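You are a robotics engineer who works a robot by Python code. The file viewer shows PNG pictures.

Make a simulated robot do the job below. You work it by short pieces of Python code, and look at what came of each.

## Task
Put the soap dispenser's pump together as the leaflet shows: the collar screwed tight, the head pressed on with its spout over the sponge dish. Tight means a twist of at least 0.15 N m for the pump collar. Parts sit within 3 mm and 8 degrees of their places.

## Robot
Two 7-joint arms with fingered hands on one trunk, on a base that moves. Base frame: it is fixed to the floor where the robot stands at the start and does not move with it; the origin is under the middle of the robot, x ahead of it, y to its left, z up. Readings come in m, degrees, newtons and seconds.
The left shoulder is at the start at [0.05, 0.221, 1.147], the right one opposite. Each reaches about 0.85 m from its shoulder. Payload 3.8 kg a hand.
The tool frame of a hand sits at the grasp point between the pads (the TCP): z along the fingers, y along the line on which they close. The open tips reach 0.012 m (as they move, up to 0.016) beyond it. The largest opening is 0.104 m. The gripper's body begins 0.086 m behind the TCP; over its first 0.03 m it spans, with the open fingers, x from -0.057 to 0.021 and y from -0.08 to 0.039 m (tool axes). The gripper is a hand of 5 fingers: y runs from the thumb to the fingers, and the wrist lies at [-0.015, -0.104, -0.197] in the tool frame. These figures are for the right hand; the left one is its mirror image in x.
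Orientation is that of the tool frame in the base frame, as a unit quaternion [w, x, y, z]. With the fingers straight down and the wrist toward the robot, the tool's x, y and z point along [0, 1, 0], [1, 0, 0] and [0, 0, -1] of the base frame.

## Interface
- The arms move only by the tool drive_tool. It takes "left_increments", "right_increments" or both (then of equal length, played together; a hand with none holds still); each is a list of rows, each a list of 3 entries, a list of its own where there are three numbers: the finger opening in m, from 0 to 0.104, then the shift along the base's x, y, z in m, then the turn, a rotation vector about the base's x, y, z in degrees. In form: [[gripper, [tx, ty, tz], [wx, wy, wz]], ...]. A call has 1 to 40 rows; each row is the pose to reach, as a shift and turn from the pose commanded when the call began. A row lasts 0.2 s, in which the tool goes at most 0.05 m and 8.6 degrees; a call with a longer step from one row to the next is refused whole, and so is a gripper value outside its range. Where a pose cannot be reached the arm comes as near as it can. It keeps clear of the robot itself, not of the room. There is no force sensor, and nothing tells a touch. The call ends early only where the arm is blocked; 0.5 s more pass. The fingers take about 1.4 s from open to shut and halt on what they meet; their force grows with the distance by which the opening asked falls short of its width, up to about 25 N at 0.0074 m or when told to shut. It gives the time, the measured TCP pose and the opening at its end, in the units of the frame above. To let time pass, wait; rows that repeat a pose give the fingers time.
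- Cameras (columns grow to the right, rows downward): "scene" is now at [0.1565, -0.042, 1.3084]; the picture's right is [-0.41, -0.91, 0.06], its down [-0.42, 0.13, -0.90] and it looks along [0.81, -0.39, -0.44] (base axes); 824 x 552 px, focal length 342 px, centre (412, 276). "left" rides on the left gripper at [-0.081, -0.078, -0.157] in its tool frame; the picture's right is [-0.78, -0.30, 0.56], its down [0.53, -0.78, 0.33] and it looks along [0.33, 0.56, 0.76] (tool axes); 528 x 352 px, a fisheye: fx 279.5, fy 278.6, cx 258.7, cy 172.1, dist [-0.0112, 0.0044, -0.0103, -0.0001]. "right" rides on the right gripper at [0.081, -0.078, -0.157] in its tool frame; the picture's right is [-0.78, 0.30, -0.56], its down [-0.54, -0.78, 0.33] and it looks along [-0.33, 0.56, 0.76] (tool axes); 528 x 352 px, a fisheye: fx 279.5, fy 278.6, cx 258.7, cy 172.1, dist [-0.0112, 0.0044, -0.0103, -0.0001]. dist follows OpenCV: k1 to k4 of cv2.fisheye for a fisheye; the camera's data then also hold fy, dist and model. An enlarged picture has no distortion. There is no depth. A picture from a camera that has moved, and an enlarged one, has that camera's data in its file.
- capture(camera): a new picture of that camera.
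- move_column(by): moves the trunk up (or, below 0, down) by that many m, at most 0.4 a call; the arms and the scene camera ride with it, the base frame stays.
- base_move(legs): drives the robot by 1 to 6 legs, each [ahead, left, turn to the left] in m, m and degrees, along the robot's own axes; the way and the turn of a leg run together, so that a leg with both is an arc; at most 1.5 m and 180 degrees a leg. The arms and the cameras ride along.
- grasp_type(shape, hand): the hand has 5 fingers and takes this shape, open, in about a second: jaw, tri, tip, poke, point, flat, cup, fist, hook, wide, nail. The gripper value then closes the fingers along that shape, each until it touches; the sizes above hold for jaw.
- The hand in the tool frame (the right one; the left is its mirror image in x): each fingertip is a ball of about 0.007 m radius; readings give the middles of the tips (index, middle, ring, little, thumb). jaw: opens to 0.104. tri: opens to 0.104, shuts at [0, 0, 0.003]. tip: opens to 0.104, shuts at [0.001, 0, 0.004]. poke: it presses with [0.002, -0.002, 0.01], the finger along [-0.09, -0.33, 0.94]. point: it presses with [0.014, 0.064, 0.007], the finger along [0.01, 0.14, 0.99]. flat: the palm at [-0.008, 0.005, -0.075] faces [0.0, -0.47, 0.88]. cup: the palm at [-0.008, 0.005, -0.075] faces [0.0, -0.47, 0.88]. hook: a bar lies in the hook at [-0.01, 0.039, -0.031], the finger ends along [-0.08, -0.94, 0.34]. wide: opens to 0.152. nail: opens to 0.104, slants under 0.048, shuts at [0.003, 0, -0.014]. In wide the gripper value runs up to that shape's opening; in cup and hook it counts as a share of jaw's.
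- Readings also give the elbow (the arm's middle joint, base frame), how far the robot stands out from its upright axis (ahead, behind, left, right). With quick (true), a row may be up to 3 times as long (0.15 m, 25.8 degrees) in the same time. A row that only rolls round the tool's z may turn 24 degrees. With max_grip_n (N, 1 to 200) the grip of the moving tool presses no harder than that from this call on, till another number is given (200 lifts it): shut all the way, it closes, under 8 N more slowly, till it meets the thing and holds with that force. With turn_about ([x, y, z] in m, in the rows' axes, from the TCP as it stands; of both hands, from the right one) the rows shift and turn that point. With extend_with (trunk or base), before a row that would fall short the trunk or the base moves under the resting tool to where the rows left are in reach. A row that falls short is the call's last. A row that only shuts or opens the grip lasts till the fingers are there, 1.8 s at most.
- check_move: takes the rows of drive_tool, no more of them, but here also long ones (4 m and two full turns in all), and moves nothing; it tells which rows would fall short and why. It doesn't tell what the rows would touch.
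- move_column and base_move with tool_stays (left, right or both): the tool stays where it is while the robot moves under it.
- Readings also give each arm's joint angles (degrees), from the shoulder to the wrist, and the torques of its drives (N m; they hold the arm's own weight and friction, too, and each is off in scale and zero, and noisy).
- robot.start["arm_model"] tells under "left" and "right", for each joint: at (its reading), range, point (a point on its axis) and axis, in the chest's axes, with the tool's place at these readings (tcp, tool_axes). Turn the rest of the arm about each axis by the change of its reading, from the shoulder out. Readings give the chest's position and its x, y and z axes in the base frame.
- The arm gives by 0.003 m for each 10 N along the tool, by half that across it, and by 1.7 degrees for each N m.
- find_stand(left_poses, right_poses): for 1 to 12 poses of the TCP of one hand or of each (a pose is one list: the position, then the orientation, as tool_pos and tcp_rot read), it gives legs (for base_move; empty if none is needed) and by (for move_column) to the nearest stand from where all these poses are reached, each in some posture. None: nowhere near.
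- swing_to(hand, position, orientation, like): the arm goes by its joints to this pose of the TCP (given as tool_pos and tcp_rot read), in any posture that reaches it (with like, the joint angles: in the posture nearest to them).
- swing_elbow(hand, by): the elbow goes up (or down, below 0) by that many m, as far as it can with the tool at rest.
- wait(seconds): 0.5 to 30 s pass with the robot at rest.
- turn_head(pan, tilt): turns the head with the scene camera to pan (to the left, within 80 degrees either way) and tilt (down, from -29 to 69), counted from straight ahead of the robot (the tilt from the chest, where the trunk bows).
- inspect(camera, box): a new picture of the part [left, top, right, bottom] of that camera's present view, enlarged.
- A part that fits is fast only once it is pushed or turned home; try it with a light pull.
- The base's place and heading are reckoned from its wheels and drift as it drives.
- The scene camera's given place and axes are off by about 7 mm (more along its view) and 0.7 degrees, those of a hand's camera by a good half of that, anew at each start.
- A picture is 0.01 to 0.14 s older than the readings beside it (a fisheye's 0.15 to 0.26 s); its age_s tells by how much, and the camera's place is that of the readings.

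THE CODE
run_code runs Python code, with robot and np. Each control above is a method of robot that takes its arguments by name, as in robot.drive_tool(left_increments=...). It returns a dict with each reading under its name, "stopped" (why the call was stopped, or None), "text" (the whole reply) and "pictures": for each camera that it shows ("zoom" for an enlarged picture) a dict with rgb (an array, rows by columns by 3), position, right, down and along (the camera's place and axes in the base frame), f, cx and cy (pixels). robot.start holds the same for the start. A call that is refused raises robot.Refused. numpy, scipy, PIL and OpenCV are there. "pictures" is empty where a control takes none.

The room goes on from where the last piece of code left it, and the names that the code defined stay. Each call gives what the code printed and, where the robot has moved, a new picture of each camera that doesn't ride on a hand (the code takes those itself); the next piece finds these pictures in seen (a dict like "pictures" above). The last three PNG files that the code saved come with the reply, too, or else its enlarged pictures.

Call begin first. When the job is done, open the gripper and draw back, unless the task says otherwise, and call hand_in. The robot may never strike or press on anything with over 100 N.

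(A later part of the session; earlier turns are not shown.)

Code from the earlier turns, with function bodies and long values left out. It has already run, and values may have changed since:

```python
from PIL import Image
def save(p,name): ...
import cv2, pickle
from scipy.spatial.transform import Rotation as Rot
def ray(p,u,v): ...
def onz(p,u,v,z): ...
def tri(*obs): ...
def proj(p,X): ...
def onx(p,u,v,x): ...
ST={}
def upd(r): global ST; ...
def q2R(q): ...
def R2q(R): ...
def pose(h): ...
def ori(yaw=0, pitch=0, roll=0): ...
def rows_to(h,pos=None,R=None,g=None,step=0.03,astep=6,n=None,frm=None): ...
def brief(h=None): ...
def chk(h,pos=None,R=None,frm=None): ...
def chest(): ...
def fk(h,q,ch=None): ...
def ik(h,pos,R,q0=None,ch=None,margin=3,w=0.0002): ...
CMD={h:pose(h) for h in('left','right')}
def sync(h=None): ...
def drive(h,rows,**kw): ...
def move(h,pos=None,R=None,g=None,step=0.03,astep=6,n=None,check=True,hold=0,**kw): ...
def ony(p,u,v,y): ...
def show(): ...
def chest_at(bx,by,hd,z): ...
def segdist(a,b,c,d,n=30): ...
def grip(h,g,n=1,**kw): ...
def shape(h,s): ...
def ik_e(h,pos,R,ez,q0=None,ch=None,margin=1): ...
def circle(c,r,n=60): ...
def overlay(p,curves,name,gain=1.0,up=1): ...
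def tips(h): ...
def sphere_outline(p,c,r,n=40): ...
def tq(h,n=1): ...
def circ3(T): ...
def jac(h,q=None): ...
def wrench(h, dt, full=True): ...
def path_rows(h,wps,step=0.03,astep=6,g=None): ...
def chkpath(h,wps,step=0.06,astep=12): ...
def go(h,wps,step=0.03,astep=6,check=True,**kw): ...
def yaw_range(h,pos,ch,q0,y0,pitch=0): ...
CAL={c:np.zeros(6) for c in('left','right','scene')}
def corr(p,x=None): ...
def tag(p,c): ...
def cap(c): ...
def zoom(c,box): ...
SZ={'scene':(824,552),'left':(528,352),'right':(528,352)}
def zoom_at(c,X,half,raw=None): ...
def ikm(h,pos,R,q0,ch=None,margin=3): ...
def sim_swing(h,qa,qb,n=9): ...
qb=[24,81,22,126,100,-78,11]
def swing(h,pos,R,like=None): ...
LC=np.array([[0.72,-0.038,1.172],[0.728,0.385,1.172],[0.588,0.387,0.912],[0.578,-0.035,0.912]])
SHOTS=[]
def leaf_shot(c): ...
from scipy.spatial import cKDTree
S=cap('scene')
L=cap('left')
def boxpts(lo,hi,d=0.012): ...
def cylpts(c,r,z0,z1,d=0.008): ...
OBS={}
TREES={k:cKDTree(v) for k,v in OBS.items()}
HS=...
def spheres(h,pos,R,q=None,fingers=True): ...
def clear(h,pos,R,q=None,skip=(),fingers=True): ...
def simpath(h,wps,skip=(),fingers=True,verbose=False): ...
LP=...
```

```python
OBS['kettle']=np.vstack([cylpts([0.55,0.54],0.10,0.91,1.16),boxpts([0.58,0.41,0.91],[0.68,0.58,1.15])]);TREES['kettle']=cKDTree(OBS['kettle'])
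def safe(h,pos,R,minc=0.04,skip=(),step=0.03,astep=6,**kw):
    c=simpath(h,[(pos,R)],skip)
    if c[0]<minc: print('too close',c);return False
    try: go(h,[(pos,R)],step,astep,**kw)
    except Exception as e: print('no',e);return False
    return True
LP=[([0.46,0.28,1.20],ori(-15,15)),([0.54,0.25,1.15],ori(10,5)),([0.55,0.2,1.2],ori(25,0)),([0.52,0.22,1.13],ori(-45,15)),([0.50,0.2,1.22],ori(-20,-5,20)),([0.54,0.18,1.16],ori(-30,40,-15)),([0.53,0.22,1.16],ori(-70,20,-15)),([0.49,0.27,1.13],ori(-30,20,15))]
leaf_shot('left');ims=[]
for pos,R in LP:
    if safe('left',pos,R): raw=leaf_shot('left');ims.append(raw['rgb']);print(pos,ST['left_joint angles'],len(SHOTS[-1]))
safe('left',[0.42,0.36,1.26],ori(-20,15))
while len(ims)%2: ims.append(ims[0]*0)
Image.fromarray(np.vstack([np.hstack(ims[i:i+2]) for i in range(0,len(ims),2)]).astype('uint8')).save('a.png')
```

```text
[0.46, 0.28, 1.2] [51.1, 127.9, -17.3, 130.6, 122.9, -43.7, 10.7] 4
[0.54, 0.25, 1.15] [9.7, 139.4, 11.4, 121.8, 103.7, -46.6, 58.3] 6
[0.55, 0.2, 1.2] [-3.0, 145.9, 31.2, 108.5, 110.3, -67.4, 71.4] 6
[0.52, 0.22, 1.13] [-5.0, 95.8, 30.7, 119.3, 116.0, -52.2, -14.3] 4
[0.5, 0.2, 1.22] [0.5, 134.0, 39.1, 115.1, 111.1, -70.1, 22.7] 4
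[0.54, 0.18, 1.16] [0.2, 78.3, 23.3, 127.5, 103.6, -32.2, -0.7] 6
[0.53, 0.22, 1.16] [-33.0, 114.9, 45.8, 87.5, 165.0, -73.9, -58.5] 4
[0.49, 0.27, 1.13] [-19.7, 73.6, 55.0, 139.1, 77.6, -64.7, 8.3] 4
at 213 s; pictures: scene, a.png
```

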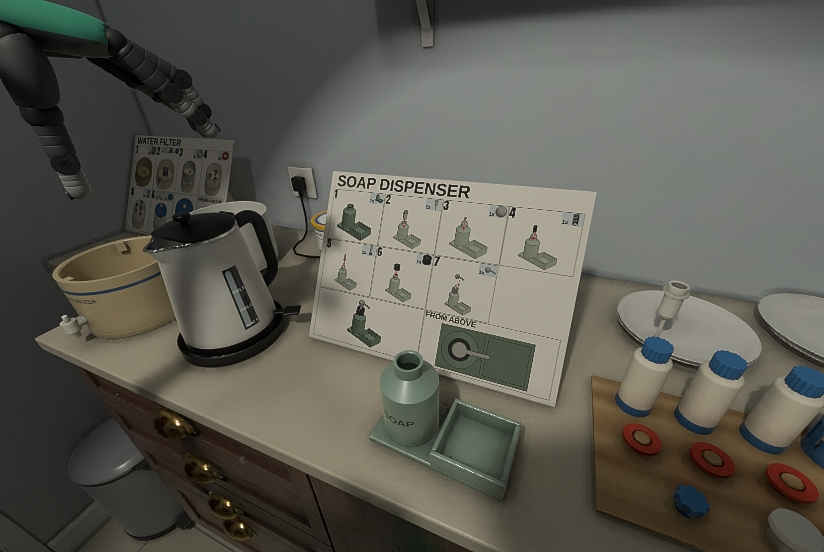

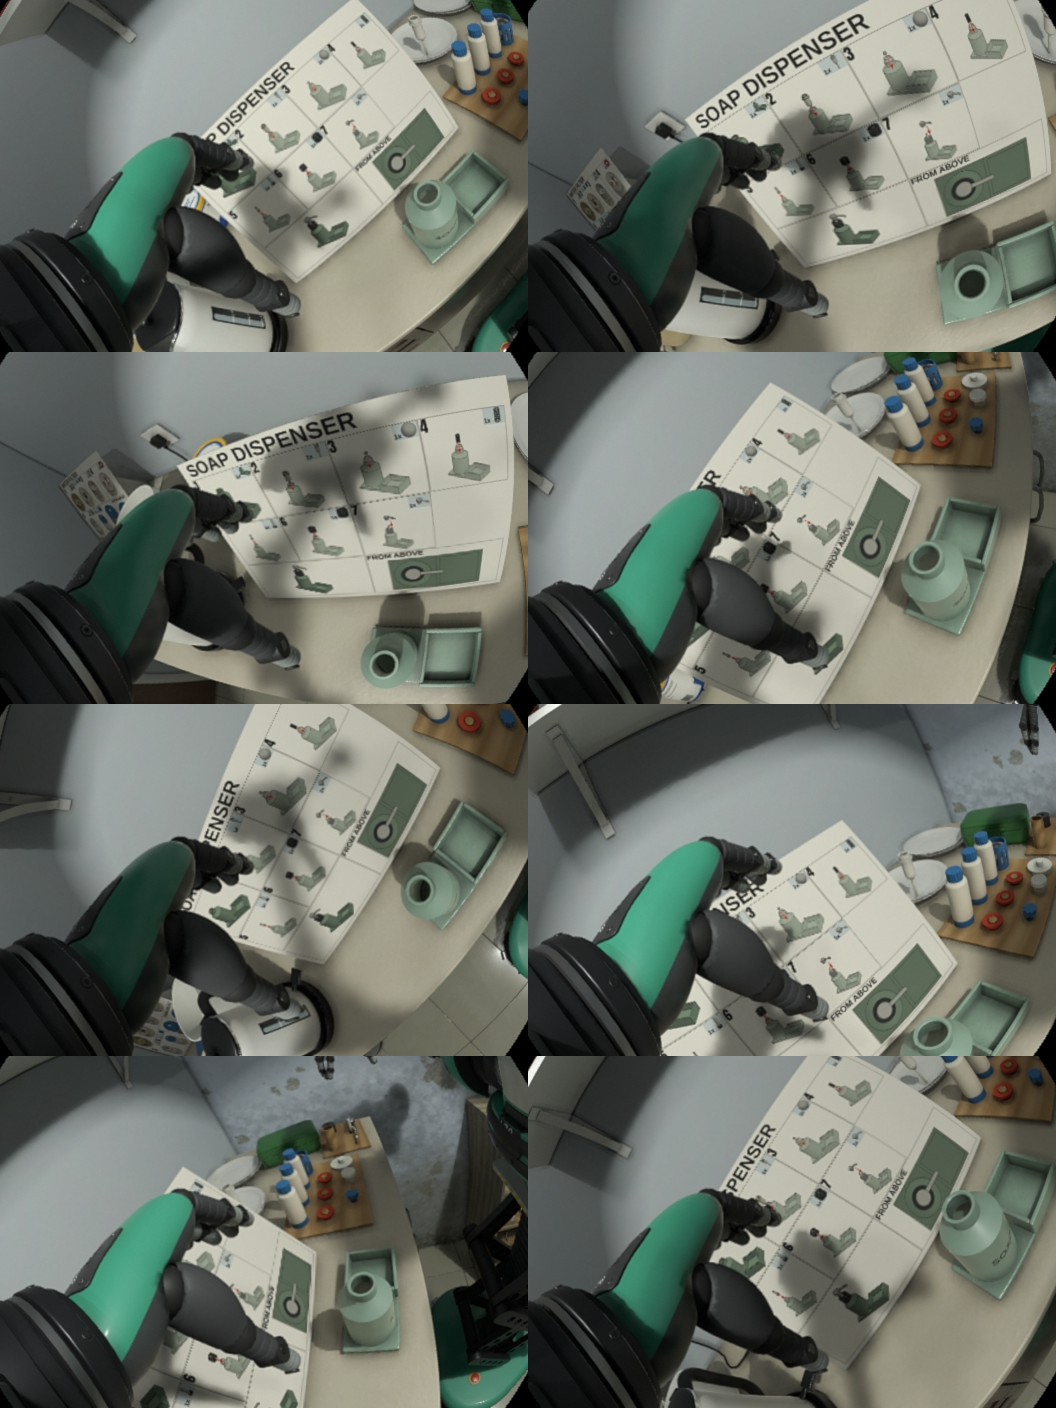

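```python
RP=[([0.50,-0.10,1.20],ori(25,10)),([0.53,0.02,1.17],ori(40,15)),([0.55,0.06,1.14],ori(10,10)),([0.56,0.08,1.18],ori(-15,5)),([0.55,0.05,1.20],ori(-35,0)),([0.55,0.10,1.15],ori(20,35,10)),([0.53,0.1,1.16],ori(65,15,15)),([0.53,0.12,1.12],ori(45,0)),([0.50,0.1,1.20],ori(25,-5,-20)),([0.49,0.05,1.12],ori(35,20,-15)),([0.53,0.05,1.15],ori(85,5,10))]
ims=[]
for pos,R in RP:
    if safe('right',pos,R): raw=leaf_shot('right');ims.append(raw['rgb']);print(pos,ST['right_joint angles'],ST['right_elbow'],len(SHOTS[-1]))
safe('right',[0.52,-0.12,1.18],ori(30,10))
while len(ims)%3: ims.append(ims[0]*0)
Image.fromarray(np.vstack([np.hstack(ims[i:i+3]) for i in range(0,len(ims),3)]).astype('uint8')).save('a.png')
```

```text
[0.5, -0.1, 1.2] [-26.5, 127.8, 68.0, 121.9, 98.8, -59.0, 46.6] [0.2209, -0.4555, 1.3308] 4
[0.53, 0.02, 1.17] [-36.8, 144.8, 69.8, 113.6, 92.9, -41.9, 46.0] [0.2864, -0.3881, 1.3459] 4
right hand would fall short: row 2, 3, 4, 5, 6 (row 2: joint 2 at its end (1 is at the shoulder); short by 0.004 m and 2.0 degrees; another posture of the arm reaches the last pose; with extend_with the robot looks for a place from which the rows are in reach)
right fingertips at the last pose, as now bent (base frame): [[0.605, 0.076, 1.145], [0.61, 0.059, 1.144], [0.613, 0.042, 1.148], [0.61, 0.027, 1.166], [0.492, 0.05, 1.126]]
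no short
right hand would fall short: row 2, 3, 4, 5, 6, 7, 8, 9, 10 (row 2: joint 2 at its end (1 is at the shoulder); short by 0.004 m and 2.0 degrees; another posture of the arm reaches the last pose; with extend_with the robot looks for a place from which the rows are in reach)
right fingertips at the last pose, as now bent (base frame): [[0.617, 0.071, 1.18], [0.614, 0.054, 1.179], [0.611, 0.037, 1.183], [0.602, 0.024, 1.202], [0.503, 0.096, 1.171]]
no short
right hand would fall short: row 3, 4, 5, 6, 7, 8, 9, 10, 11, 12, 13 (row 3: joint 2 at its end (1 is at the shoulder); short by 0.004 m and 6.0 degrees; another posture of the arm reaches the last pose; with extend_with the robot looks for a place from which the rows are in reach)
right fingertips at the last pose, as now bent (base frame): [[0.6, 0.022, 1.195], [0.592, 0.007, 1.194], [0.583, -0.007, 1.198], [0.572, -0.018, 1.217], [0.501, 0.085, 1.196]]
no short
right hand would fall short: row 3, 4, 5 (row 3: joint 2 at its end (1 is at the shoulder); short by 0.007 m and 2.0 degrees; another posture of the arm reaches the last pose; with extend_with the robot looks for a place from which the rows are in reach)
right fingertips at the last pose, as now bent (base frame): [[0.593, 0.122, 1.179], [0.602, 0.108, 1.177], [0.608, 0.092, 1.178], [0.604, 0.071, 1.19], [0.505, 0.084, 1.112]]
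no short
right hand would fall short: row 4, 5, 6 (row 4: joint 2 at its end (1 is at the shoulder); short by 0.011 m and 4.0 degrees; another posture of the arm reaches the last pose; with extend_with the robot looks for a place from which the rows are in reach)
right fingertips at the last pose, as now bent (base frame): [[0.548, 0.153, 1.171], [0.564, 0.149, 1.167], [0.58, 0.143, 1.166], [0.595, 0.128, 1.18], [0.505, 0.048, 1.141]]
no short
right hand would fall short: row 1, 2, 3, 4 (row 1: joint 2 at its end (1 is at the shoulder); short by 0.006 m and 1.0 degrees; another posture of the arm reaches the last pose; with extend_with the robot looks for a place from which the rows are in reach)
right fingertips at the last pose, as now bent (base frame): [[0.566, 0.164, 1.115], [0.58, 0.154, 1.114], [0.592, 0.142, 1.118], [0.601, 0.13, 1.137], [0.488, 0.078, 1.116]]
no short
right hand would fall short: row 1, 2, 3, 4, 5, 6 (row 1: joint 2 at its end (1 is at the shoulder); short by 0.004 m and 1.0 degrees; another posture of the arm reaches the last pose; with extend_with the robot looks for a place from which the rows are in reach)
right fingertips at the last pose, as now bent (base frame): [[0.549, 0.128, 1.188], [0.558, 0.114, 1.193], [0.566, 0.101, 1.202], [0.569, 0.094, 1.225], [0.446, 0.074, 1.201]]
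no short
right hand would fall short: row 2, 3 (row 2: joint 2 at its end (1 is at the shoulder); short by 0.01 m and 3.0 degrees; another posture of the arm reaches the last pose; with extend_with the robot looks for a place from which the rows are in reach)
right fingertips at the last pose, as now bent (base frame): [[0.533, 0.086, 1.133], [0.543, 0.072, 1.137], [0.55, 0.059, 1.145], [0.547, 0.045, 1.165], [0.445, 0.018, 1.096]]
no short
right hand would fall short: row 6, 7, 8, 9 (row 6: joint 2 at its end (1 is at the shoulder); short by 0.006 m and 6.0 degrees; another posture of the arm reaches the last pose; with extend_with the robot looks for a place from which the rows are in reach)
right fingertips at the last pose, as now bent (base frame): [[0.529, 0.107, 1.151], [0.546, 0.108, 1.147], [0.563, 0.107, 1.148], [0.581, 0.101, 1.164], [0.524, -0.009, 1.141]]
no short
at 219 s; pictures: scene, a.png
```

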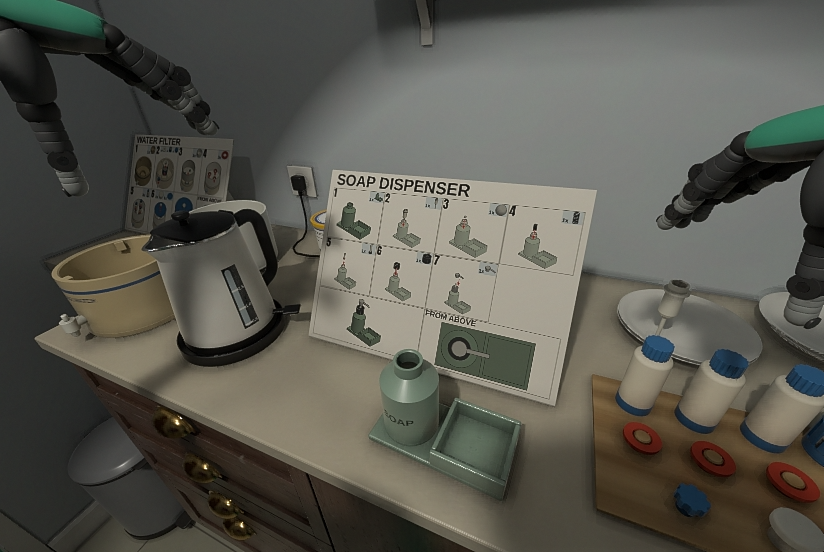

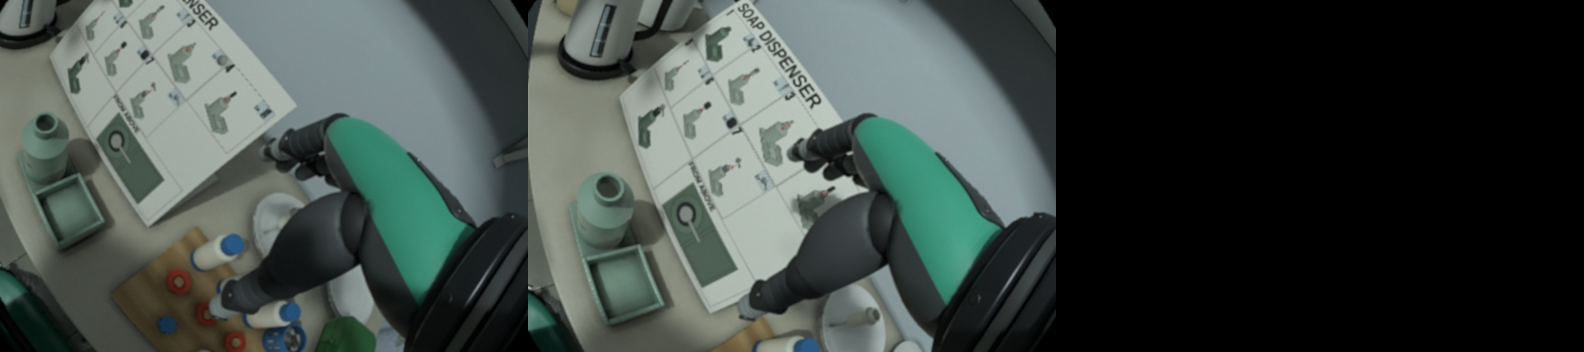

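```python
brief('right')
qa=ST['right_joint angles']
qb,e1,e2=ikm('right',[0.50,-0.20,1.22],ori(20,10),[70,65,-40,120,95,-80,30]);print(qb.round(),e1,fk('right',qb)[2][3])
sim_swing('right',qa,qb)
qc,e1,e2=ikm('left',[0.42,0.36,1.26],ori(-20,15),[60,65,-20,120,95,-80,0]);print(qc.round(),e1,fk('left',qc)[2][3]);brief('left')
```

```text
right [ 0.5206 -0.1204  1.1771] z [ 0.148  0.085 -0.985] y [0.854 0.491 0.171] w 0.1032 J [-30.8, 123.7, 66.7, 120.7, 98.6, -55.1, 36.7] elb [0.2196, -0.4677, 1.3104]
[ 90.  58. -37. 121.  81. -96.  36.] 5.932984443141334e-07 [ 0.2721 -0.4777  1.1711]
0.0 [ 0.52 -0.12  1.18] elb [ 0.22 -0.47  1.31] wr [ 0.41 -0.2   1.35]
0.12 [ 0.53 -0.21  1.2 ] elb [ 0.17 -0.49  1.3 ] wr [ 0.4  -0.26  1.37]
0.25 [ 0.52 -0.28  1.21] elb [ 0.14 -0.51  1.27] wr [ 0.38 -0.32  1.38]
0.38 [ 0.51 -0.33  1.21] elb [ 0.12 -0.52  1.23] wr [ 0.36 -0.36  1.38]
0.5 [ 0.5  -0.35  1.2 ] elb [ 0.12 -0.53  1.19] wr [ 0.36 -0.39  1.37]
0.62 [ 0.5  -0.33  1.2 ] elb [ 0.15 -0.53  1.16] wr [ 0.36 -0.39  1.36]
0.75 [ 0.51 -0.3   1.2 ] elb [ 0.18 -0.52  1.14] wr [ 0.37 -0.37  1.36]
0.88 [ 0.51 -0.25  1.21] elb [ 0.23 -0.5   1.15] wr [ 0.38 -0.32  1.38]
1.0 [ 0.5  -0.2   1.22] elb [ 0.27 -0.48  1.17] wr [ 0.38 -0.26  1.4 ]
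[  48.   67.   28.  116.   91. -111.    9.] 3.5373603635673286e-07 [0.1985 0.4774 1.1093]
left [0.422  0.3615 1.259 ] z [ 0.244 -0.096 -0.965] y [ 0.907 -0.33   0.262] w 0.1037 J [-5.7, 80.4, 70.3, 115.7, 103.9, -93.5, 6.3] elb [0.1161, 0.4943, 1.1461]
at 219 s; pictures: none, as the robot has not moved
```

```python
swing('right',[0.50,-0.20,1.22],ori(20,10),[100,60,-58,121,95,-80,36])
if ST['right_joint angles'][1]<90:
    ims=[]
    for pos,R in RP[1:]:
        if safe('right',pos,R): raw=leaf_shot('right');ims.append(raw['rgb']);print(pos,ST['right_joint angles'],ST['right_elbow'],len(SHOTS[-1]))
    safe('right',[0.52,-0.12,1.18],ori(30,10))
    while len(ims)%3: ims.append(ims[0]*0)
    Image.fromarray(np.vstack([np.hstack(ims[i:i+3]) for i in range(0,len(ims),3)]).astype('uint8')).save('a.png')
```

```text
None
right [ 0.501  -0.2007  1.2204] z [ 0.161  0.063 -0.985] y [0.925 0.34  0.172] w 0.1032 J [101.0, 64.3, -51.6, 121.8, 85.9, -87.3, 36.7] elb [0.2453, -0.4926, 1.2008]
[0.53, 0.02, 1.17] [98.4, 33.1, -63.9, 114.0, 68.9, -74.3, 40.9] [0.3582, -0.3796, 1.1946] 4
[0.55, 0.06, 1.14] [104.2, 14.9, -73.6, 103.1, 55.0, -94.2, 71.5] [0.3916, -0.2889, 1.221] 6
[0.56, 0.08, 1.18] [121.4, 0.5, -83.6, 79.5, 70.7, -102.5, 88.0] [0.3688, -0.2153, 1.2998] 4
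[0.55, 0.05, 1.2] [132.9, -1.7, -94.8, 71.4, 90.2, -106.0, 100.9] [0.3362, -0.2039, 1.3459] 4
[0.55, 0.1, 1.15] [127.4, 23.6, -103.7, 118.8, 37.4, -57.9, 103.4] [0.3453, -0.3326, 1.3089] 6
[0.53, 0.1, 1.16] [114.5, 26.1, -89.8, 90.5, 123.0, -46.3, -2.5] [0.362, -0.3433, 1.2605] 4
[0.53, 0.12, 1.12] [135.2, 10.2, -108.8, 91.2, 107.6, -48.4, 35.2] [0.3355, -0.2665, 1.3504] 4
[0.5, 0.1, 1.2] [148.7, -2.7, -105.0, 81.1, 107.6, -78.1, 46.4] [0.2874, -0.1992, 1.4] 4
[0.49, 0.05, 1.12] [147.9, 20.0, -112.7, 126.2, 62.8, -56.8, 85.5] [0.2891, -0.3147, 1.3889] 4
[0.53, 0.05, 1.15] [115.1, 22.8, -90.0, 78.9, 133.9, -67.0, -28.5] [0.3683, -0.3266, 1.2615] 4
at 245 s; pictures: scene, a.png
```

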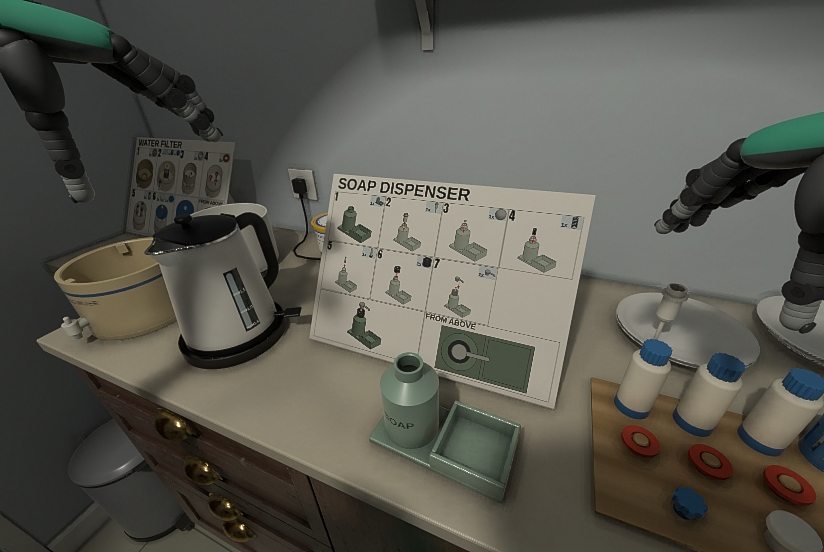

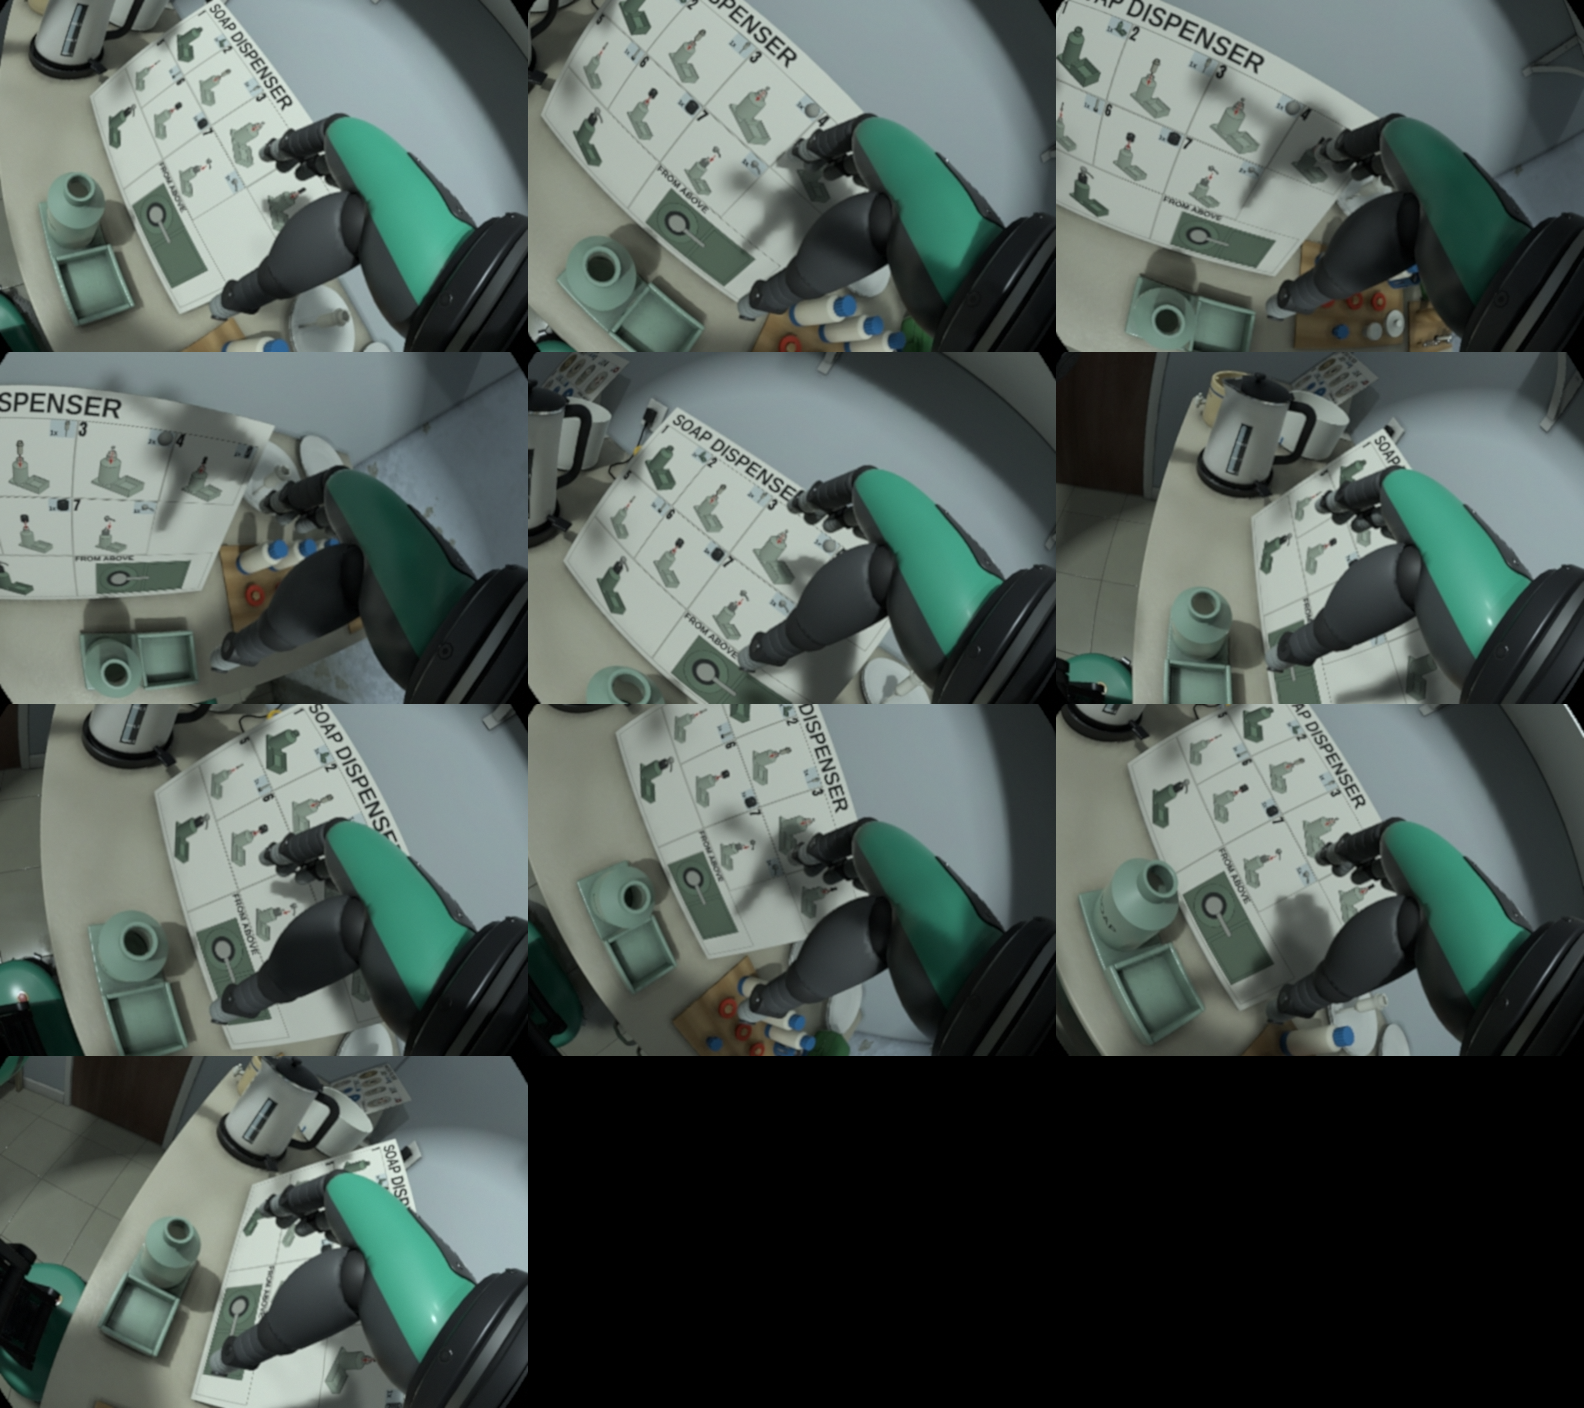

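```python
from scipy.sparse import lil_matrix
RES=0.0004
def plane_frame(pl):
    # pl: x offset, tilt, yaw about nominal
    O=LC[0]*0+LC[1];e1=(LC[0]-LC[1]);e1/=np.linalg.norm(e1);e2=LC[2]-LC[1];e2-=e1*(e1@e2);e2/=np.linalg.norm(e2);n=np.cross(e1,e2)
    c=LC.mean(0);D=Rot.from_rotvec(pl[1]*e1+pl[2]*e2)
    return c+D.apply(O-c)+pl[0]*n,D.apply(e1),D.apply(e2)
NW,NH=int(0.45/RES),int(0.32/RES)
def p3(pl,uv):
    O,e1,e2=plane_frame(pl);uv=np.atleast_2d(uv);return O+np.outer(uv[:,0]*RES-0.012,e1)+np.outer(uv[:,1]*RES-0.012,e2)
def rect(p,pl):
    src=np.array([[0,0],[NW,0],[NW,NH],[0,NH]],float)
    O,e1,e2=plane_frame(pl);K=np.array([[p['f'],0,p['cx']],[0,p.get('fy',p['f']),p['cy']],[0,0,1]]);A=np.stack([p['right'],p['down'],p['along']])
    Hm=K@A@np.stack([e1*RES,e2*RES,O-0.012*(e1+e2)-p['position']],1)
    g=cv2.cvtColor(np.asarray(p['rgb']).astype('uint8'),cv2.COLOR_RGB2GRAY).astype('float32')
    g=np.log(g+12)
    w=cv2.warpPerspective(g,Hm,(NW,NH),flags=cv2.INTER_LINEAR|cv2.WARP_INVERSE_MAP,borderValue=-1)
    m=cv2.warpPerspective(np.ones_like(g),Hm,(NW,NH),flags=cv2.INTER_NEAREST|cv2.WARP_INVERSE_MAP,borderValue=0)
    w=cv2.GaussianBlur(w,(0,0),1.2)-cv2.GaussianBlur(w,(0,0),8)
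    return w,m,Hm
def match(pl,views,search,thr=0.8):
    ref,mr,Hr=rect(views[5][0],pl)
    cs=cv2.goodFeaturesToTrack(ref,130,0.03,22,mask=(cv2.erode(mr,np.ones((70,70)))>0).astype('uint8'),blockSize=13).reshape(-1,2).astype(int)
    cs=cs[(cs[:,0]>70)&(cs[:,0]<NW-90)&(cs[:,1]>65)&(cs[:,1]<NH-130)]
    obs=[];hw=24
    for si,zs in enumerate(views):
        for zi,p in enumerate(zs):
            w,m,Hm=rect(p,pl);loc=[]
            for k,(x,y) in enumerate(cs):
                x0,y0,x1,y1=x-hw-search,y-hw-search,x+hw+search+1,y+hw+search+1
                if x0<0 or y0<0 or x1>NW or y1>NH or m[y-hw:y+hw,x-hw:x+hw].min()<1: continue
                c=cv2.matchTemplate(w[y0:y1,x0:x1],ref[y-hw:y+hw+1,x-hw:x+hw+1],cv2.TM_CCOEFF_NORMED)
                _,mx,_,(i,j)=cv2.minMaxLoc(c)
                if mx<thr or i in(0,2*search) or j in(0,2*search): continue
                di=0.5*(c[j,i-1]-c[j,i+1])/(c[j,i-1]-2*mx+c[j,i+1]);dj=0.5*(c[j-1,i]-c[j+1,i])/(c[j-1,i]-2*mx+c[j+1,i])
                h=Hm@[x-search+i+di,y-search+j+dj,1];loc.append((si,zi,k,h[0]/h[2],h[1]/h[2]))
            obs+=loc
    return cs,np.array(obs)
cs,obs=match(np.zeros(3),SHOTS,38)
print(len(cs),len(obs),[int((obs[:,0]==i).sum()) for i in range(len(SHOTS))])
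def shot_cam(p,x,s):
    q=corr(p,x);D=Rot.from_rotvec(s[:3]);piv=p['raw']['position'] if p['cam']=='scene' else p['tools'][p['cam']][0]
    for k in('right','down','along'): q[k]=D.apply(q[k])
    q['position']=piv+D.apply(q['position']-piv)+s[3:];return q
CAMS=['left','right','scene']
def BA(cs,obs,pl0,x0,sig_r=np.radians(0.15),sig_t=0.0006):
    ns=len(SHOTS);npt=len(cs);groups={}
    for i,o in enumerate(obs): groups.setdefault((int(o[0]),int(o[1])),[]).append(i)
    def unpack(v): return v[:18].reshape(3,6),v[18:21],v[21:21+6*ns].reshape(ns,6),v[21+6*ns:].reshape(npt,2)
    def f(v):
        X,pl,Sx,U=unpack(v);P=p3(pl,cs+U*1000);r=np.zeros((len(obs),2))
        for (si,zi),idx in groups.items():
            p=SHOTS[si][zi];q=shot_cam(p,X[CAMS.index(p['cam'])],Sx[si])
            r[idx]=(proj(q,P[obs[idx,2].astype(int)])-obs[idx,3:5])/0.7
        return np.r_[r.ravel(),(Sx/np.r_[[sig_r]*3,[sig_t]*3]).ravel(),(X/np.r_[[0.02]*3,[0.01]*3]).ravel()]
    n=21+6*ns+2*npt;sp=lil_matrix((2*len(obs)+6*ns+18,n),dtype=int)
    for i,o in enumerate(obs):
        si=int(o[0]);c=CAMS.index(SHOTS[si][0]['cam']);k=int(o[2])
        for cols in(range(6*c,6*c+6),range(18,21),range(21+6*si,27+6*si),range(21+6*ns+2*k,23+6*ns+2*k)):
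            for cc in cols: sp[2*i,cc]=1;sp[2*i+1,cc]=1
    for j in range(6*ns): sp[2*len(obs)+j,21+j]=1
    for j in range(18): sp[2*len(obs)+6*ns+j,j]=1
    from scipy.optimize._numdiff import approx_derivative,group_columns
    sp=sp.tocsr();gr=group_columns(sp);v=np.zeros(n);v[:18]=np.ravel(x0);v[18:21]=pl0;no=2*len(obs)
    for it in range(9):
        r=f(v);J=approx_derivative(f,v,method='2-point',abs_step=1e-7,sparsity=(sp,gr)).toarray()
        e=np.repeat(np.hypot(r[:no:2],r[1:no:2]),2);c=max(2.0,30*0.5**it);w=np.r_[1/(1+(e/c)**2),np.ones(len(r)-no)]
        A=J.T@(J*w[:,None])+np.eye(n)*1e-2;v=v-np.linalg.solve(A,J.T@(w*r))
    r=f(v);e=np.hypot(r[:no:2],r[1:no:2])*0.7;C=np.sqrt(np.diag(np.linalg.inv(A)))
    return unpack(v),e,C[:18].reshape(3,6)
(X,pl,Sx,U),e,C=BA(cs,obs,np.zeros(3),np.zeros((3,6)))
print('median px',np.median(e),(e>3).mean(),pl)
for c,x,s in zip(CAMS,X,C): print(c,np.degrees(x[:3]).round(2),(x[3:]*1000).round(1),'+-',np.degrees(s[:3]).round(2),(s[3:]*1000).round(1))
print(np.c_[np.degrees(Sx[:,:3]),Sx[:,3:]*1000].round(2))
```

```text
99 2708 [99, 99, 99, 97, 94, 99, 181, 129, 163, 183, 39, 113, 97, 36, 68, 142, 50, 61, 140, 113, 116, 129, 33, 70, 119, 103, 36]
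median px 0.15934274079112404 0.0007385524372230429 [-0.004  -0.0276  0.006 ]
left [ 0.23 -0.07  0.15] [ -4.8  -2.  -10.5] +- [0.08 0.08 0.09] [0.4 0.5 0.6]
right [-0.05  0.03  0.16] [-5.1  2.2  2.8] +- [0.07 0.07 0.08] [0.4 0.4 0.6]
scene [-0.09  0.13 -0.54] [-2.5  3.2  6.2] +- [0.09 0.09 0.08] [0.5 0.7 0.7]
[[-0.02 -0.01  0.   -0.12 -0.02  0.03]
 [ 0.08 -0.05  0.07 -0.21  0.11  0.06]
 [-0.12  0.   -0.03  0.09  0.01 -0.15]
 [-0.09  0.02  0.03  0.14  0.09 -0.11]
 [ 0.04 -0.11 -0.01  0.04  0.03  0.15]
 [-0.03 -0.02 -0.03  0.13  0.01 -0.03]
 [ 0.01 -0.01 -0.04 -0.53 -0.12 -0.2 ]
 [ 0.06  0.13 -0.09 -1.73  1.54  0.13]
 [ 0.07 -0.21 -0.03  1.31  1.2  -0.65]
 [ 0.05 -0.08  0.07 -0.09  0.83  0.3 ]
 [-0.17  0.13  1.06  0.43  0.83  0.98]
 [ 0.11  0.    0.07 -1.14  1.1   0.22]
 [ 0.44 -0.24 -0.06 -0.13 -0.01  1.32]
 [-0.07 -0.07  0.18 -1.24 -0.68  0.27]
 [-0.12  0.5  -0.93  0.67 -2.49 -1.76]
 [-0.05  0.04 -0.19  0.84  3.06 -1.1 ]
 [ 0.03  0.19 -0.9  -0.37 -3.8   0.57]
 [-0.38 -0.12 -0.47 -0.08 -3.66  1.33]
 [ 0.29  0.07  0.67 -0.32  0.22  1.44]
 [-0.1   0.08  0.62  0.12  0.29 -2.25]
 [-0.2  -0.43  0.33  0.33  0.18 -0.15]
 [ 0.01  0.01 -0.23  1.66 -0.11  0.86]
 [ 0.12 -0.16 -0.76  0.66 -0.78  0.14]
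 [ 1.05  0.28  0.9  -1.73  0.36  1.6 ]
 [ 0.27  0.21  0.09  1.    0.26 -3.14]
 [-0.7   0.45 -0.26  0.2   1.96  0.39]
 [-0.28 -0.22 -0.38  0.1  -0.43 -0.25]]
at 245 s; pictures: none, as the robot has not moved
```

```python
PL=pl.copy()
for c,x in zip(CAMS,X): CAL[c]=x.copy()
n0=len(SHOTS);LOG=[]
A=[0.53,0.02,1.17];RA=ori(40,15)
def logshot(c,tagname):
    leaf_shot(c);LOG.append((tagname,dict(ST)))
for frm,Rf in[([0.53,-0.06,1.17],ori(30,15)),([0.53,0.10,1.17],ori(50,15)),([0.53,0.02,1.23],ori(40,15)),([0.53,0.02,1.12],ori(40,15))]:
    safe('right',frm,Rf);safe('right',A,RA);logshot('right','now');upd(robot.wait(seconds=1));logshot('right','waited')
def pnp_shot(zs,pl,Pts,cs_,ref,search=14):
    pass
views=[[corr(p) for p in zs] for zs in SHOTS]
cs,obs=match(PL,views,22)
(X,pl,Sx,U),e,C=BA(cs,obs,PL,X,np.radians(0.4),0.0015)
print('median px',np.median(e),(e>3).mean(),pl)
for c,x,s in zip(CAMS,X,C): print(c,np.degrees(x[:3]).round(2),(x[3:]*1000).round(1),'+-',np.degrees(s[:3]).round(2),(s[3:]*1000).round(1))
for i in list(range(15,18))+list(range(n0,len(SHOTS))): print(i,np.r_[np.degrees(Sx[i,:3]),Sx[i,3:]*1000].round(2),SHOTS[i][0]['tools']['right'][0],SHOTS[i][0]['age_s'],LOG[i-n0][1]['right_joint angles'] if i>=n0 else '')
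```

```text
median px 0.09405967159183454 0.0005059448520111307 [-0.0025 -0.0286  0.006 ]
left [ 0.3  -0.07  0.09] [-4.9 -1.5 -9.5] +- [0.18 0.18 0.19] [1.  1.  1.4]
right [ 0.11 -0.01  0.26] [-4.8  3.5  3.9] +- [0.15 0.15 0.17] [0.8 0.8 1.3]
scene [-0.18  0.13 -0.52] [-2.1  3.2  6.8] +- [0.2  0.21 0.21] [1.1 1.5 1.3]
15 [ 0.01 -0.01 -0.09  0.77  2.26 -0.94] [ 0.4999 -0.1013  1.1981] 0.233 
16 [ 0.06  0.28 -0.91 -0.58 -4.59  1.11] [0.5306 0.0214 1.1679] 0.236 
17 [-0.36 -0.16 -0.45 -0.61 -4.44  1.62] [0.5295 0.0219 1.1682] 0.225 
27 [-0.39  0.19 -0.17 -0.22  2.44 -0.08] [0.5304 0.0213 1.1692] 0.223 [139.1, 36.2, -106.7, 114.1, 89.1, -44.2, 47.4]
28 [ 0.08  0.06  0.03 -0.57  1.2   0.02] [0.5306 0.0213 1.1689] 0.225 [139.1, 36.2, -106.7, 114.2, 89.0, -44.2, 47.4]
29 [ 0.26  0.03 -0.2   0.24 -0.2   0.11] [0.5285 0.0228 1.1695] 0.229 [139.9, 35.9, -107.5, 114.2, 89.1, -43.7, 47.7]
30 [ 0.04  0.08 -0.17  0.37  1.05  0.24] [0.5286 0.0227 1.1696] 0.231 [139.9, 35.8, -107.4, 114.2, 89.2, -43.8, 47.6]
31 [-0.01 -0.09 -0.12  0.6   0.3   3.12] [0.5298 0.0199 1.1677] 0.218 [139.9, 35.9, -107.6, 114.2, 89.2, -43.6, 47.6]
32 [-0.04  0.06 -0.09  0.69  0.37 -0.28] [0.528  0.0206 1.1696] 0.22 [140.0, 36.0, -107.5, 114.3, 89.3, -43.7, 47.5]
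33 [ 0.02  0.   -0.06  0.38  0.2  -3.99] [0.529  0.0221 1.1682] 0.223 [140.6, 35.8, -108.1, 114.3, 89.5, -43.2, 47.6]
34 [-0.08  0.   -0.07  0.33  0.16 -0.73] [0.5294 0.0218 1.1678] 0.224 [140.5, 35.8, -108.2, 114.3, 89.5, -43.2, 47.6]
at 258 s; pictures: scene, 564_zoom.png, 565_zoom.png, 566_zoom.png
```

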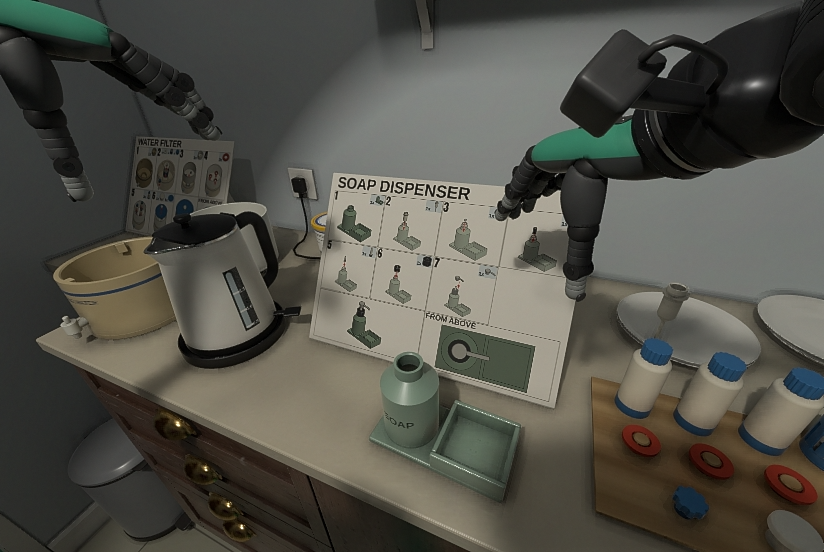

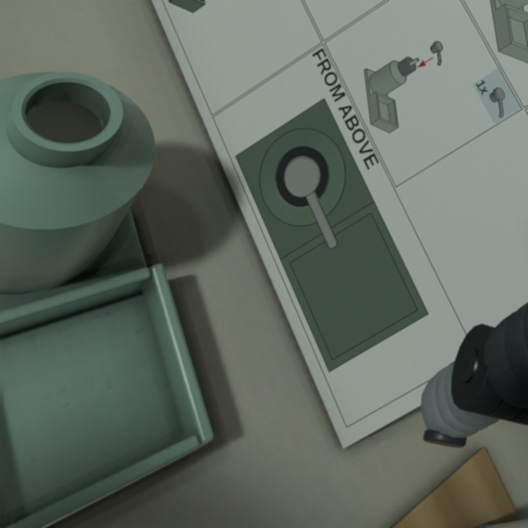

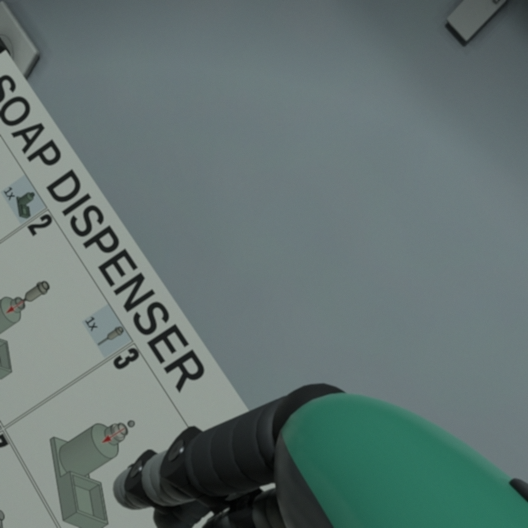

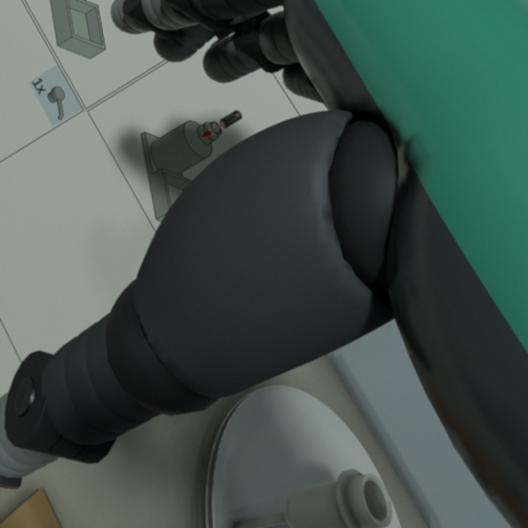

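```python
keep=[0,1,2,3,4,5,28,30,32,34];SHOTS=[SHOTS[i] for i in keep]
def rest(t=0.8): upd(robot.wait(seconds=t))
for pos,R in RP[2:]+[([0.50,0.12,1.10],ori(60,0)),([0.47,0.14,1.12],ori(90,0))]:
    if safe('right',pos,R,minc=0.03): rest();leaf_shot('right')
safe('right',[0.52,-0.12,1.18],ori(30,10));rest();leaf_shot('right')
print(len(SHOTS))
for pos,R in LP:
    if safe('left',pos,R): rest();leaf_shot('left')
safe('left',[0.42,0.36,1.26],ori(-20,15));rest();leaf_shot('left')
for pan,tilt in[(35,40),(5,35),(22,25)]:
    upd(robot.turn_head(pan=pan,tilt=tilt));rest();leaf_shot('scene')
views=[[corr(p) for p in zs] for zs in SHOTS]
cs,obs=match(PL,views,22)
(X,pl,Sx,U),e,C=BA(cs,obs,PL,X,np.radians(0.12),0.0006)
print('median px',np.median(e),(e>3).mean(),pl)
for c,x,s in zip(CAMS,X,C): print(c,np.degrees(x[:3]).round(2),(x[3:]*1000).round(1),'+-',np.degrees(s[:3]).round(2),(s[3:]*1000).round(1))
for i in range(len(SHOTS)): print(i,SHOTS[i][0]['cam'],np.r_[np.degrees(Sx[i,:3]),Sx[i,3:]*1000].round(2))
save(cap('scene'),'a.png')
```

```text
22
median px 0.09470766270698641 0.0005455537370430987 [-0.0023 -0.0295  0.0079]
left [0.29 0.03 0.38] [-4.6 -0.6 -8.5] +- [0.06 0.06 0.07] [0.4 0.4 0.6]
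right [0.1  0.09 0.62] [-4.6  3.7  4.3] +- [0.05 0.05 0.07] [0.3 0.3 0.5]
scene [-0.18  0.23 -0.28] [-2.  3.  7.] +- [0.06 0.07 0.06] [0.5 0.6 0.6]
0 scene [-0.    0.    0.   -0.06 -0.06  0.04]
1 scene [ 0.01  0.05  0.04 -0.03  0.09 -0.22]
2 scene [-0.01 -0.02 -0.02  0.12 -0.   -0.02]
3 scene [-0.05 -0.02 -0.05  0.3  -0.14 -0.05]
4 scene [ 0.06 -0.02  0.04 -0.05  0.42  0.07]
5 scene [-0.01  0.   -0.03  0.11 -0.06 -0.01]
6 right [ 0.1  -0.    0.12 -0.5   0.49  0.33]
7 right [ 0.06  0.   -0.07  0.41  0.33  0.49]
8 right [-0.03 -0.01 -0.01  0.64 -0.29  0.04]
9 right [-0.07 -0.04  0.01  0.34 -0.5  -0.33]
10 right [-0.04  0.04  0.01 -0.45  1.48 -0.25]
11 right [ 0.01  0.02  0.12 -0.   -0.61  1.1 ]
12 right [ 0.04 -0.08  0.02  1.51 -0.13  0.21]
13 right [-0.11  0.01 -0.05 -0.65 -0.81 -0.11]
14 right [ 0.05 -0.02 -0.   -0.21  0.31 -0.08]
15 right [ 0.   -0.04  0.07  1.1   0.03  0.11]
16 right [-0.07 -0.    0.    0.28 -0.95  0.37]
17 right [-0.02  0.1  -0.03  0.32 -1.01 -0.91]
18 right [ 0.07  0.03  0.02 -1.   -0.21  0.13]
19 right [ 0.    0.04  0.    0.41 -0.31 -0.43]
20 right [-0.    0.07 -0.33 -0.4  -0.9  -0.8 ]
21 right [-0.03 -0.01  0.01 -0.67  0.44  0.36]
22 left [ 0.   -0.   -0.03 -0.01 -0.   -0.12]
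23 left [ 0.05  0.01  0.06 -0.68  1.13  0.11]
24 left [-0.   -0.11 -0.    0.4   0.41  0.99]
25 left [ 0.06  0.05 -0.03 -0.85  0.03 -0.36]
26 left [-0.    0.04  0.02  0.18  0.05 -1.75]
27 left [-0.01 -0.04  0.07  0.04  1.02  0.34]
28 left [ 0.01  0.13 -0.08 -1.31 -0.12  0.1 ]
29 left [-0.02 -0.11  0.05  0.94 -0.47  0.31]
30 left [ 0.09  0.03 -0.06 -0.32  0.25  0.21]
31 scene [ 0.01 -0.02 -0.02  0.1   0.02  0.01]
32 scene [ 0.04 -0.    0.01  0.01  0.13  0.09]
33 scene [-0.   -0.01 -0.   -0.   -0.05  0.04]
at 320 s; pictures: scene, a.png
```

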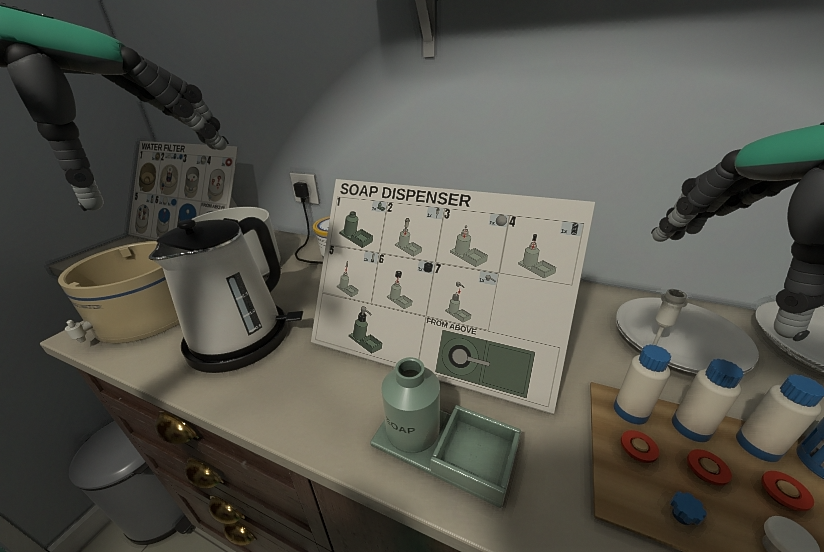

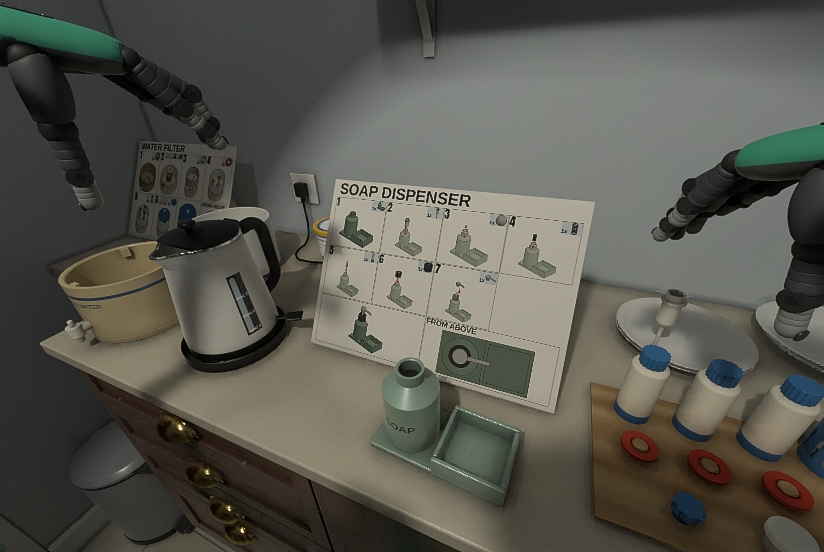

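```python
PL=pl.copy()
for c,x in zip(CAMS,X): CAL[c]=x.copy()
LEAF=dict(cs=cs,P=p3(PL,cs+U*1000),ref=corr(SHOTS[5][0]))
show()
upd(robot.turn_head(pan=-50,tilt=35));rest()
S=cap('scene');ZS1=zoom_at('scene',[0.455,-0.49,0.945],62,S);save(ZS1,'a.png')
```

```text
{'trunk travel left (down, up)': [-0.254, 0.202], 'robot x, y, heading': [0.0573, -0.0152, -0.6], 'stands out': [0.536, 0.358, 0.575, 0.521], 'chest position': [0.0629, -0.0167, 1.1819], 'chest axes': [[0.9941, -0.0118, -0.1075], [0.0119, 0.9999, -0.0001], [0.1075, -0.0012, 0.9942]]}
at 323 s; pictures: scene, a.png
```

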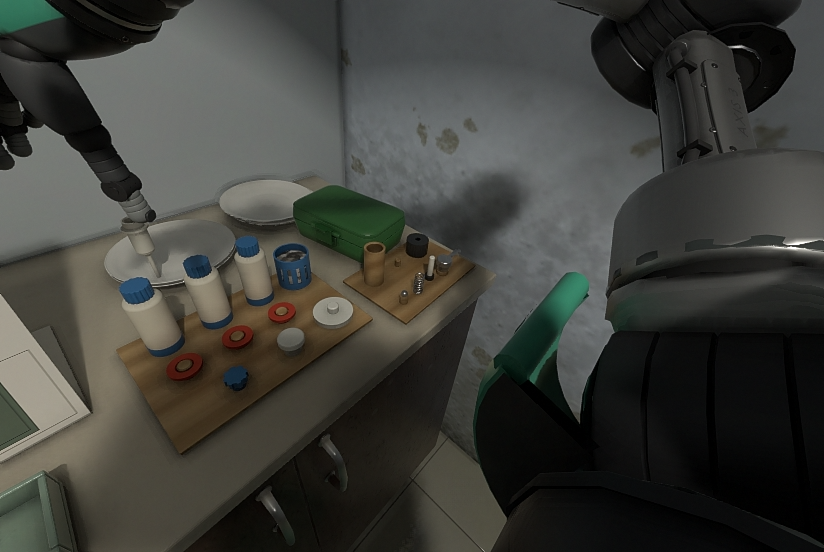

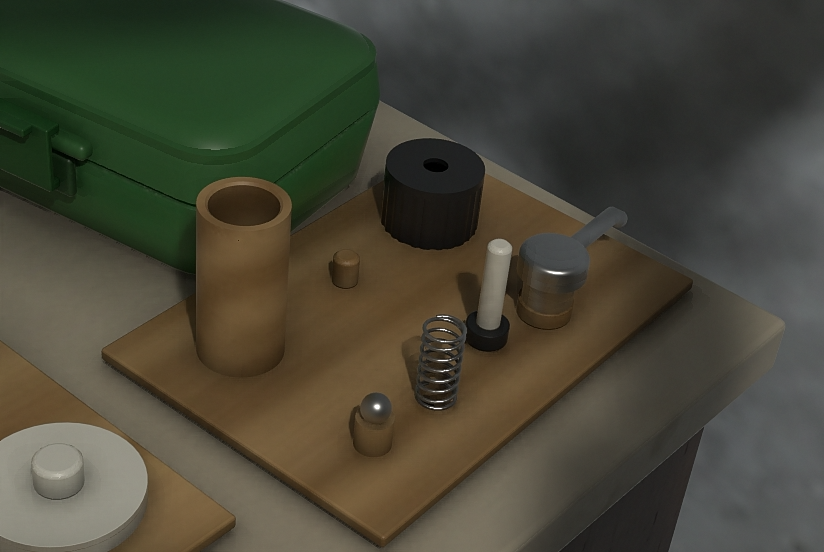

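```python
safe('right',[0.47,-0.40,1.14],ori(0,0))
safe('right',[0.50,-0.50,1.06],ori(0,15));rest();brief('right')
Ra=cap('right');save(Ra,'a.png');TA1=zoom_at('right',[0.44,-0.46,0.945],60,Ra);TA2=zoom_at('right',[0.47,-0.53,0.945],60,Ra)
def side(*ps,gain=1.0,name='b.png'):
    H=max(p['rgb'].shape[0] for p in ps)
    Image.fromarray(np.hstack([np.pad(np.clip(p['rgb']*float(gain),0,255),((0,H-p['rgb'].shape[0]),(0,0),(0,0))) for p in ps]).astype('uint8')).save(name)
side(TA1,TA2,gain=1.3)
```

```text
right [ 0.4988 -0.5001  1.0591] z [ 0.259 -0.004 -0.966] y [0.966 0.001 0.259] w 0.1032 J [143.2, 114.1, -117.2, 117.8, 76.3, -61.2, 6.1] elb [0.0431, -0.5127, 1.1]
at 328 s; pictures: scene, a.png, b.png
```

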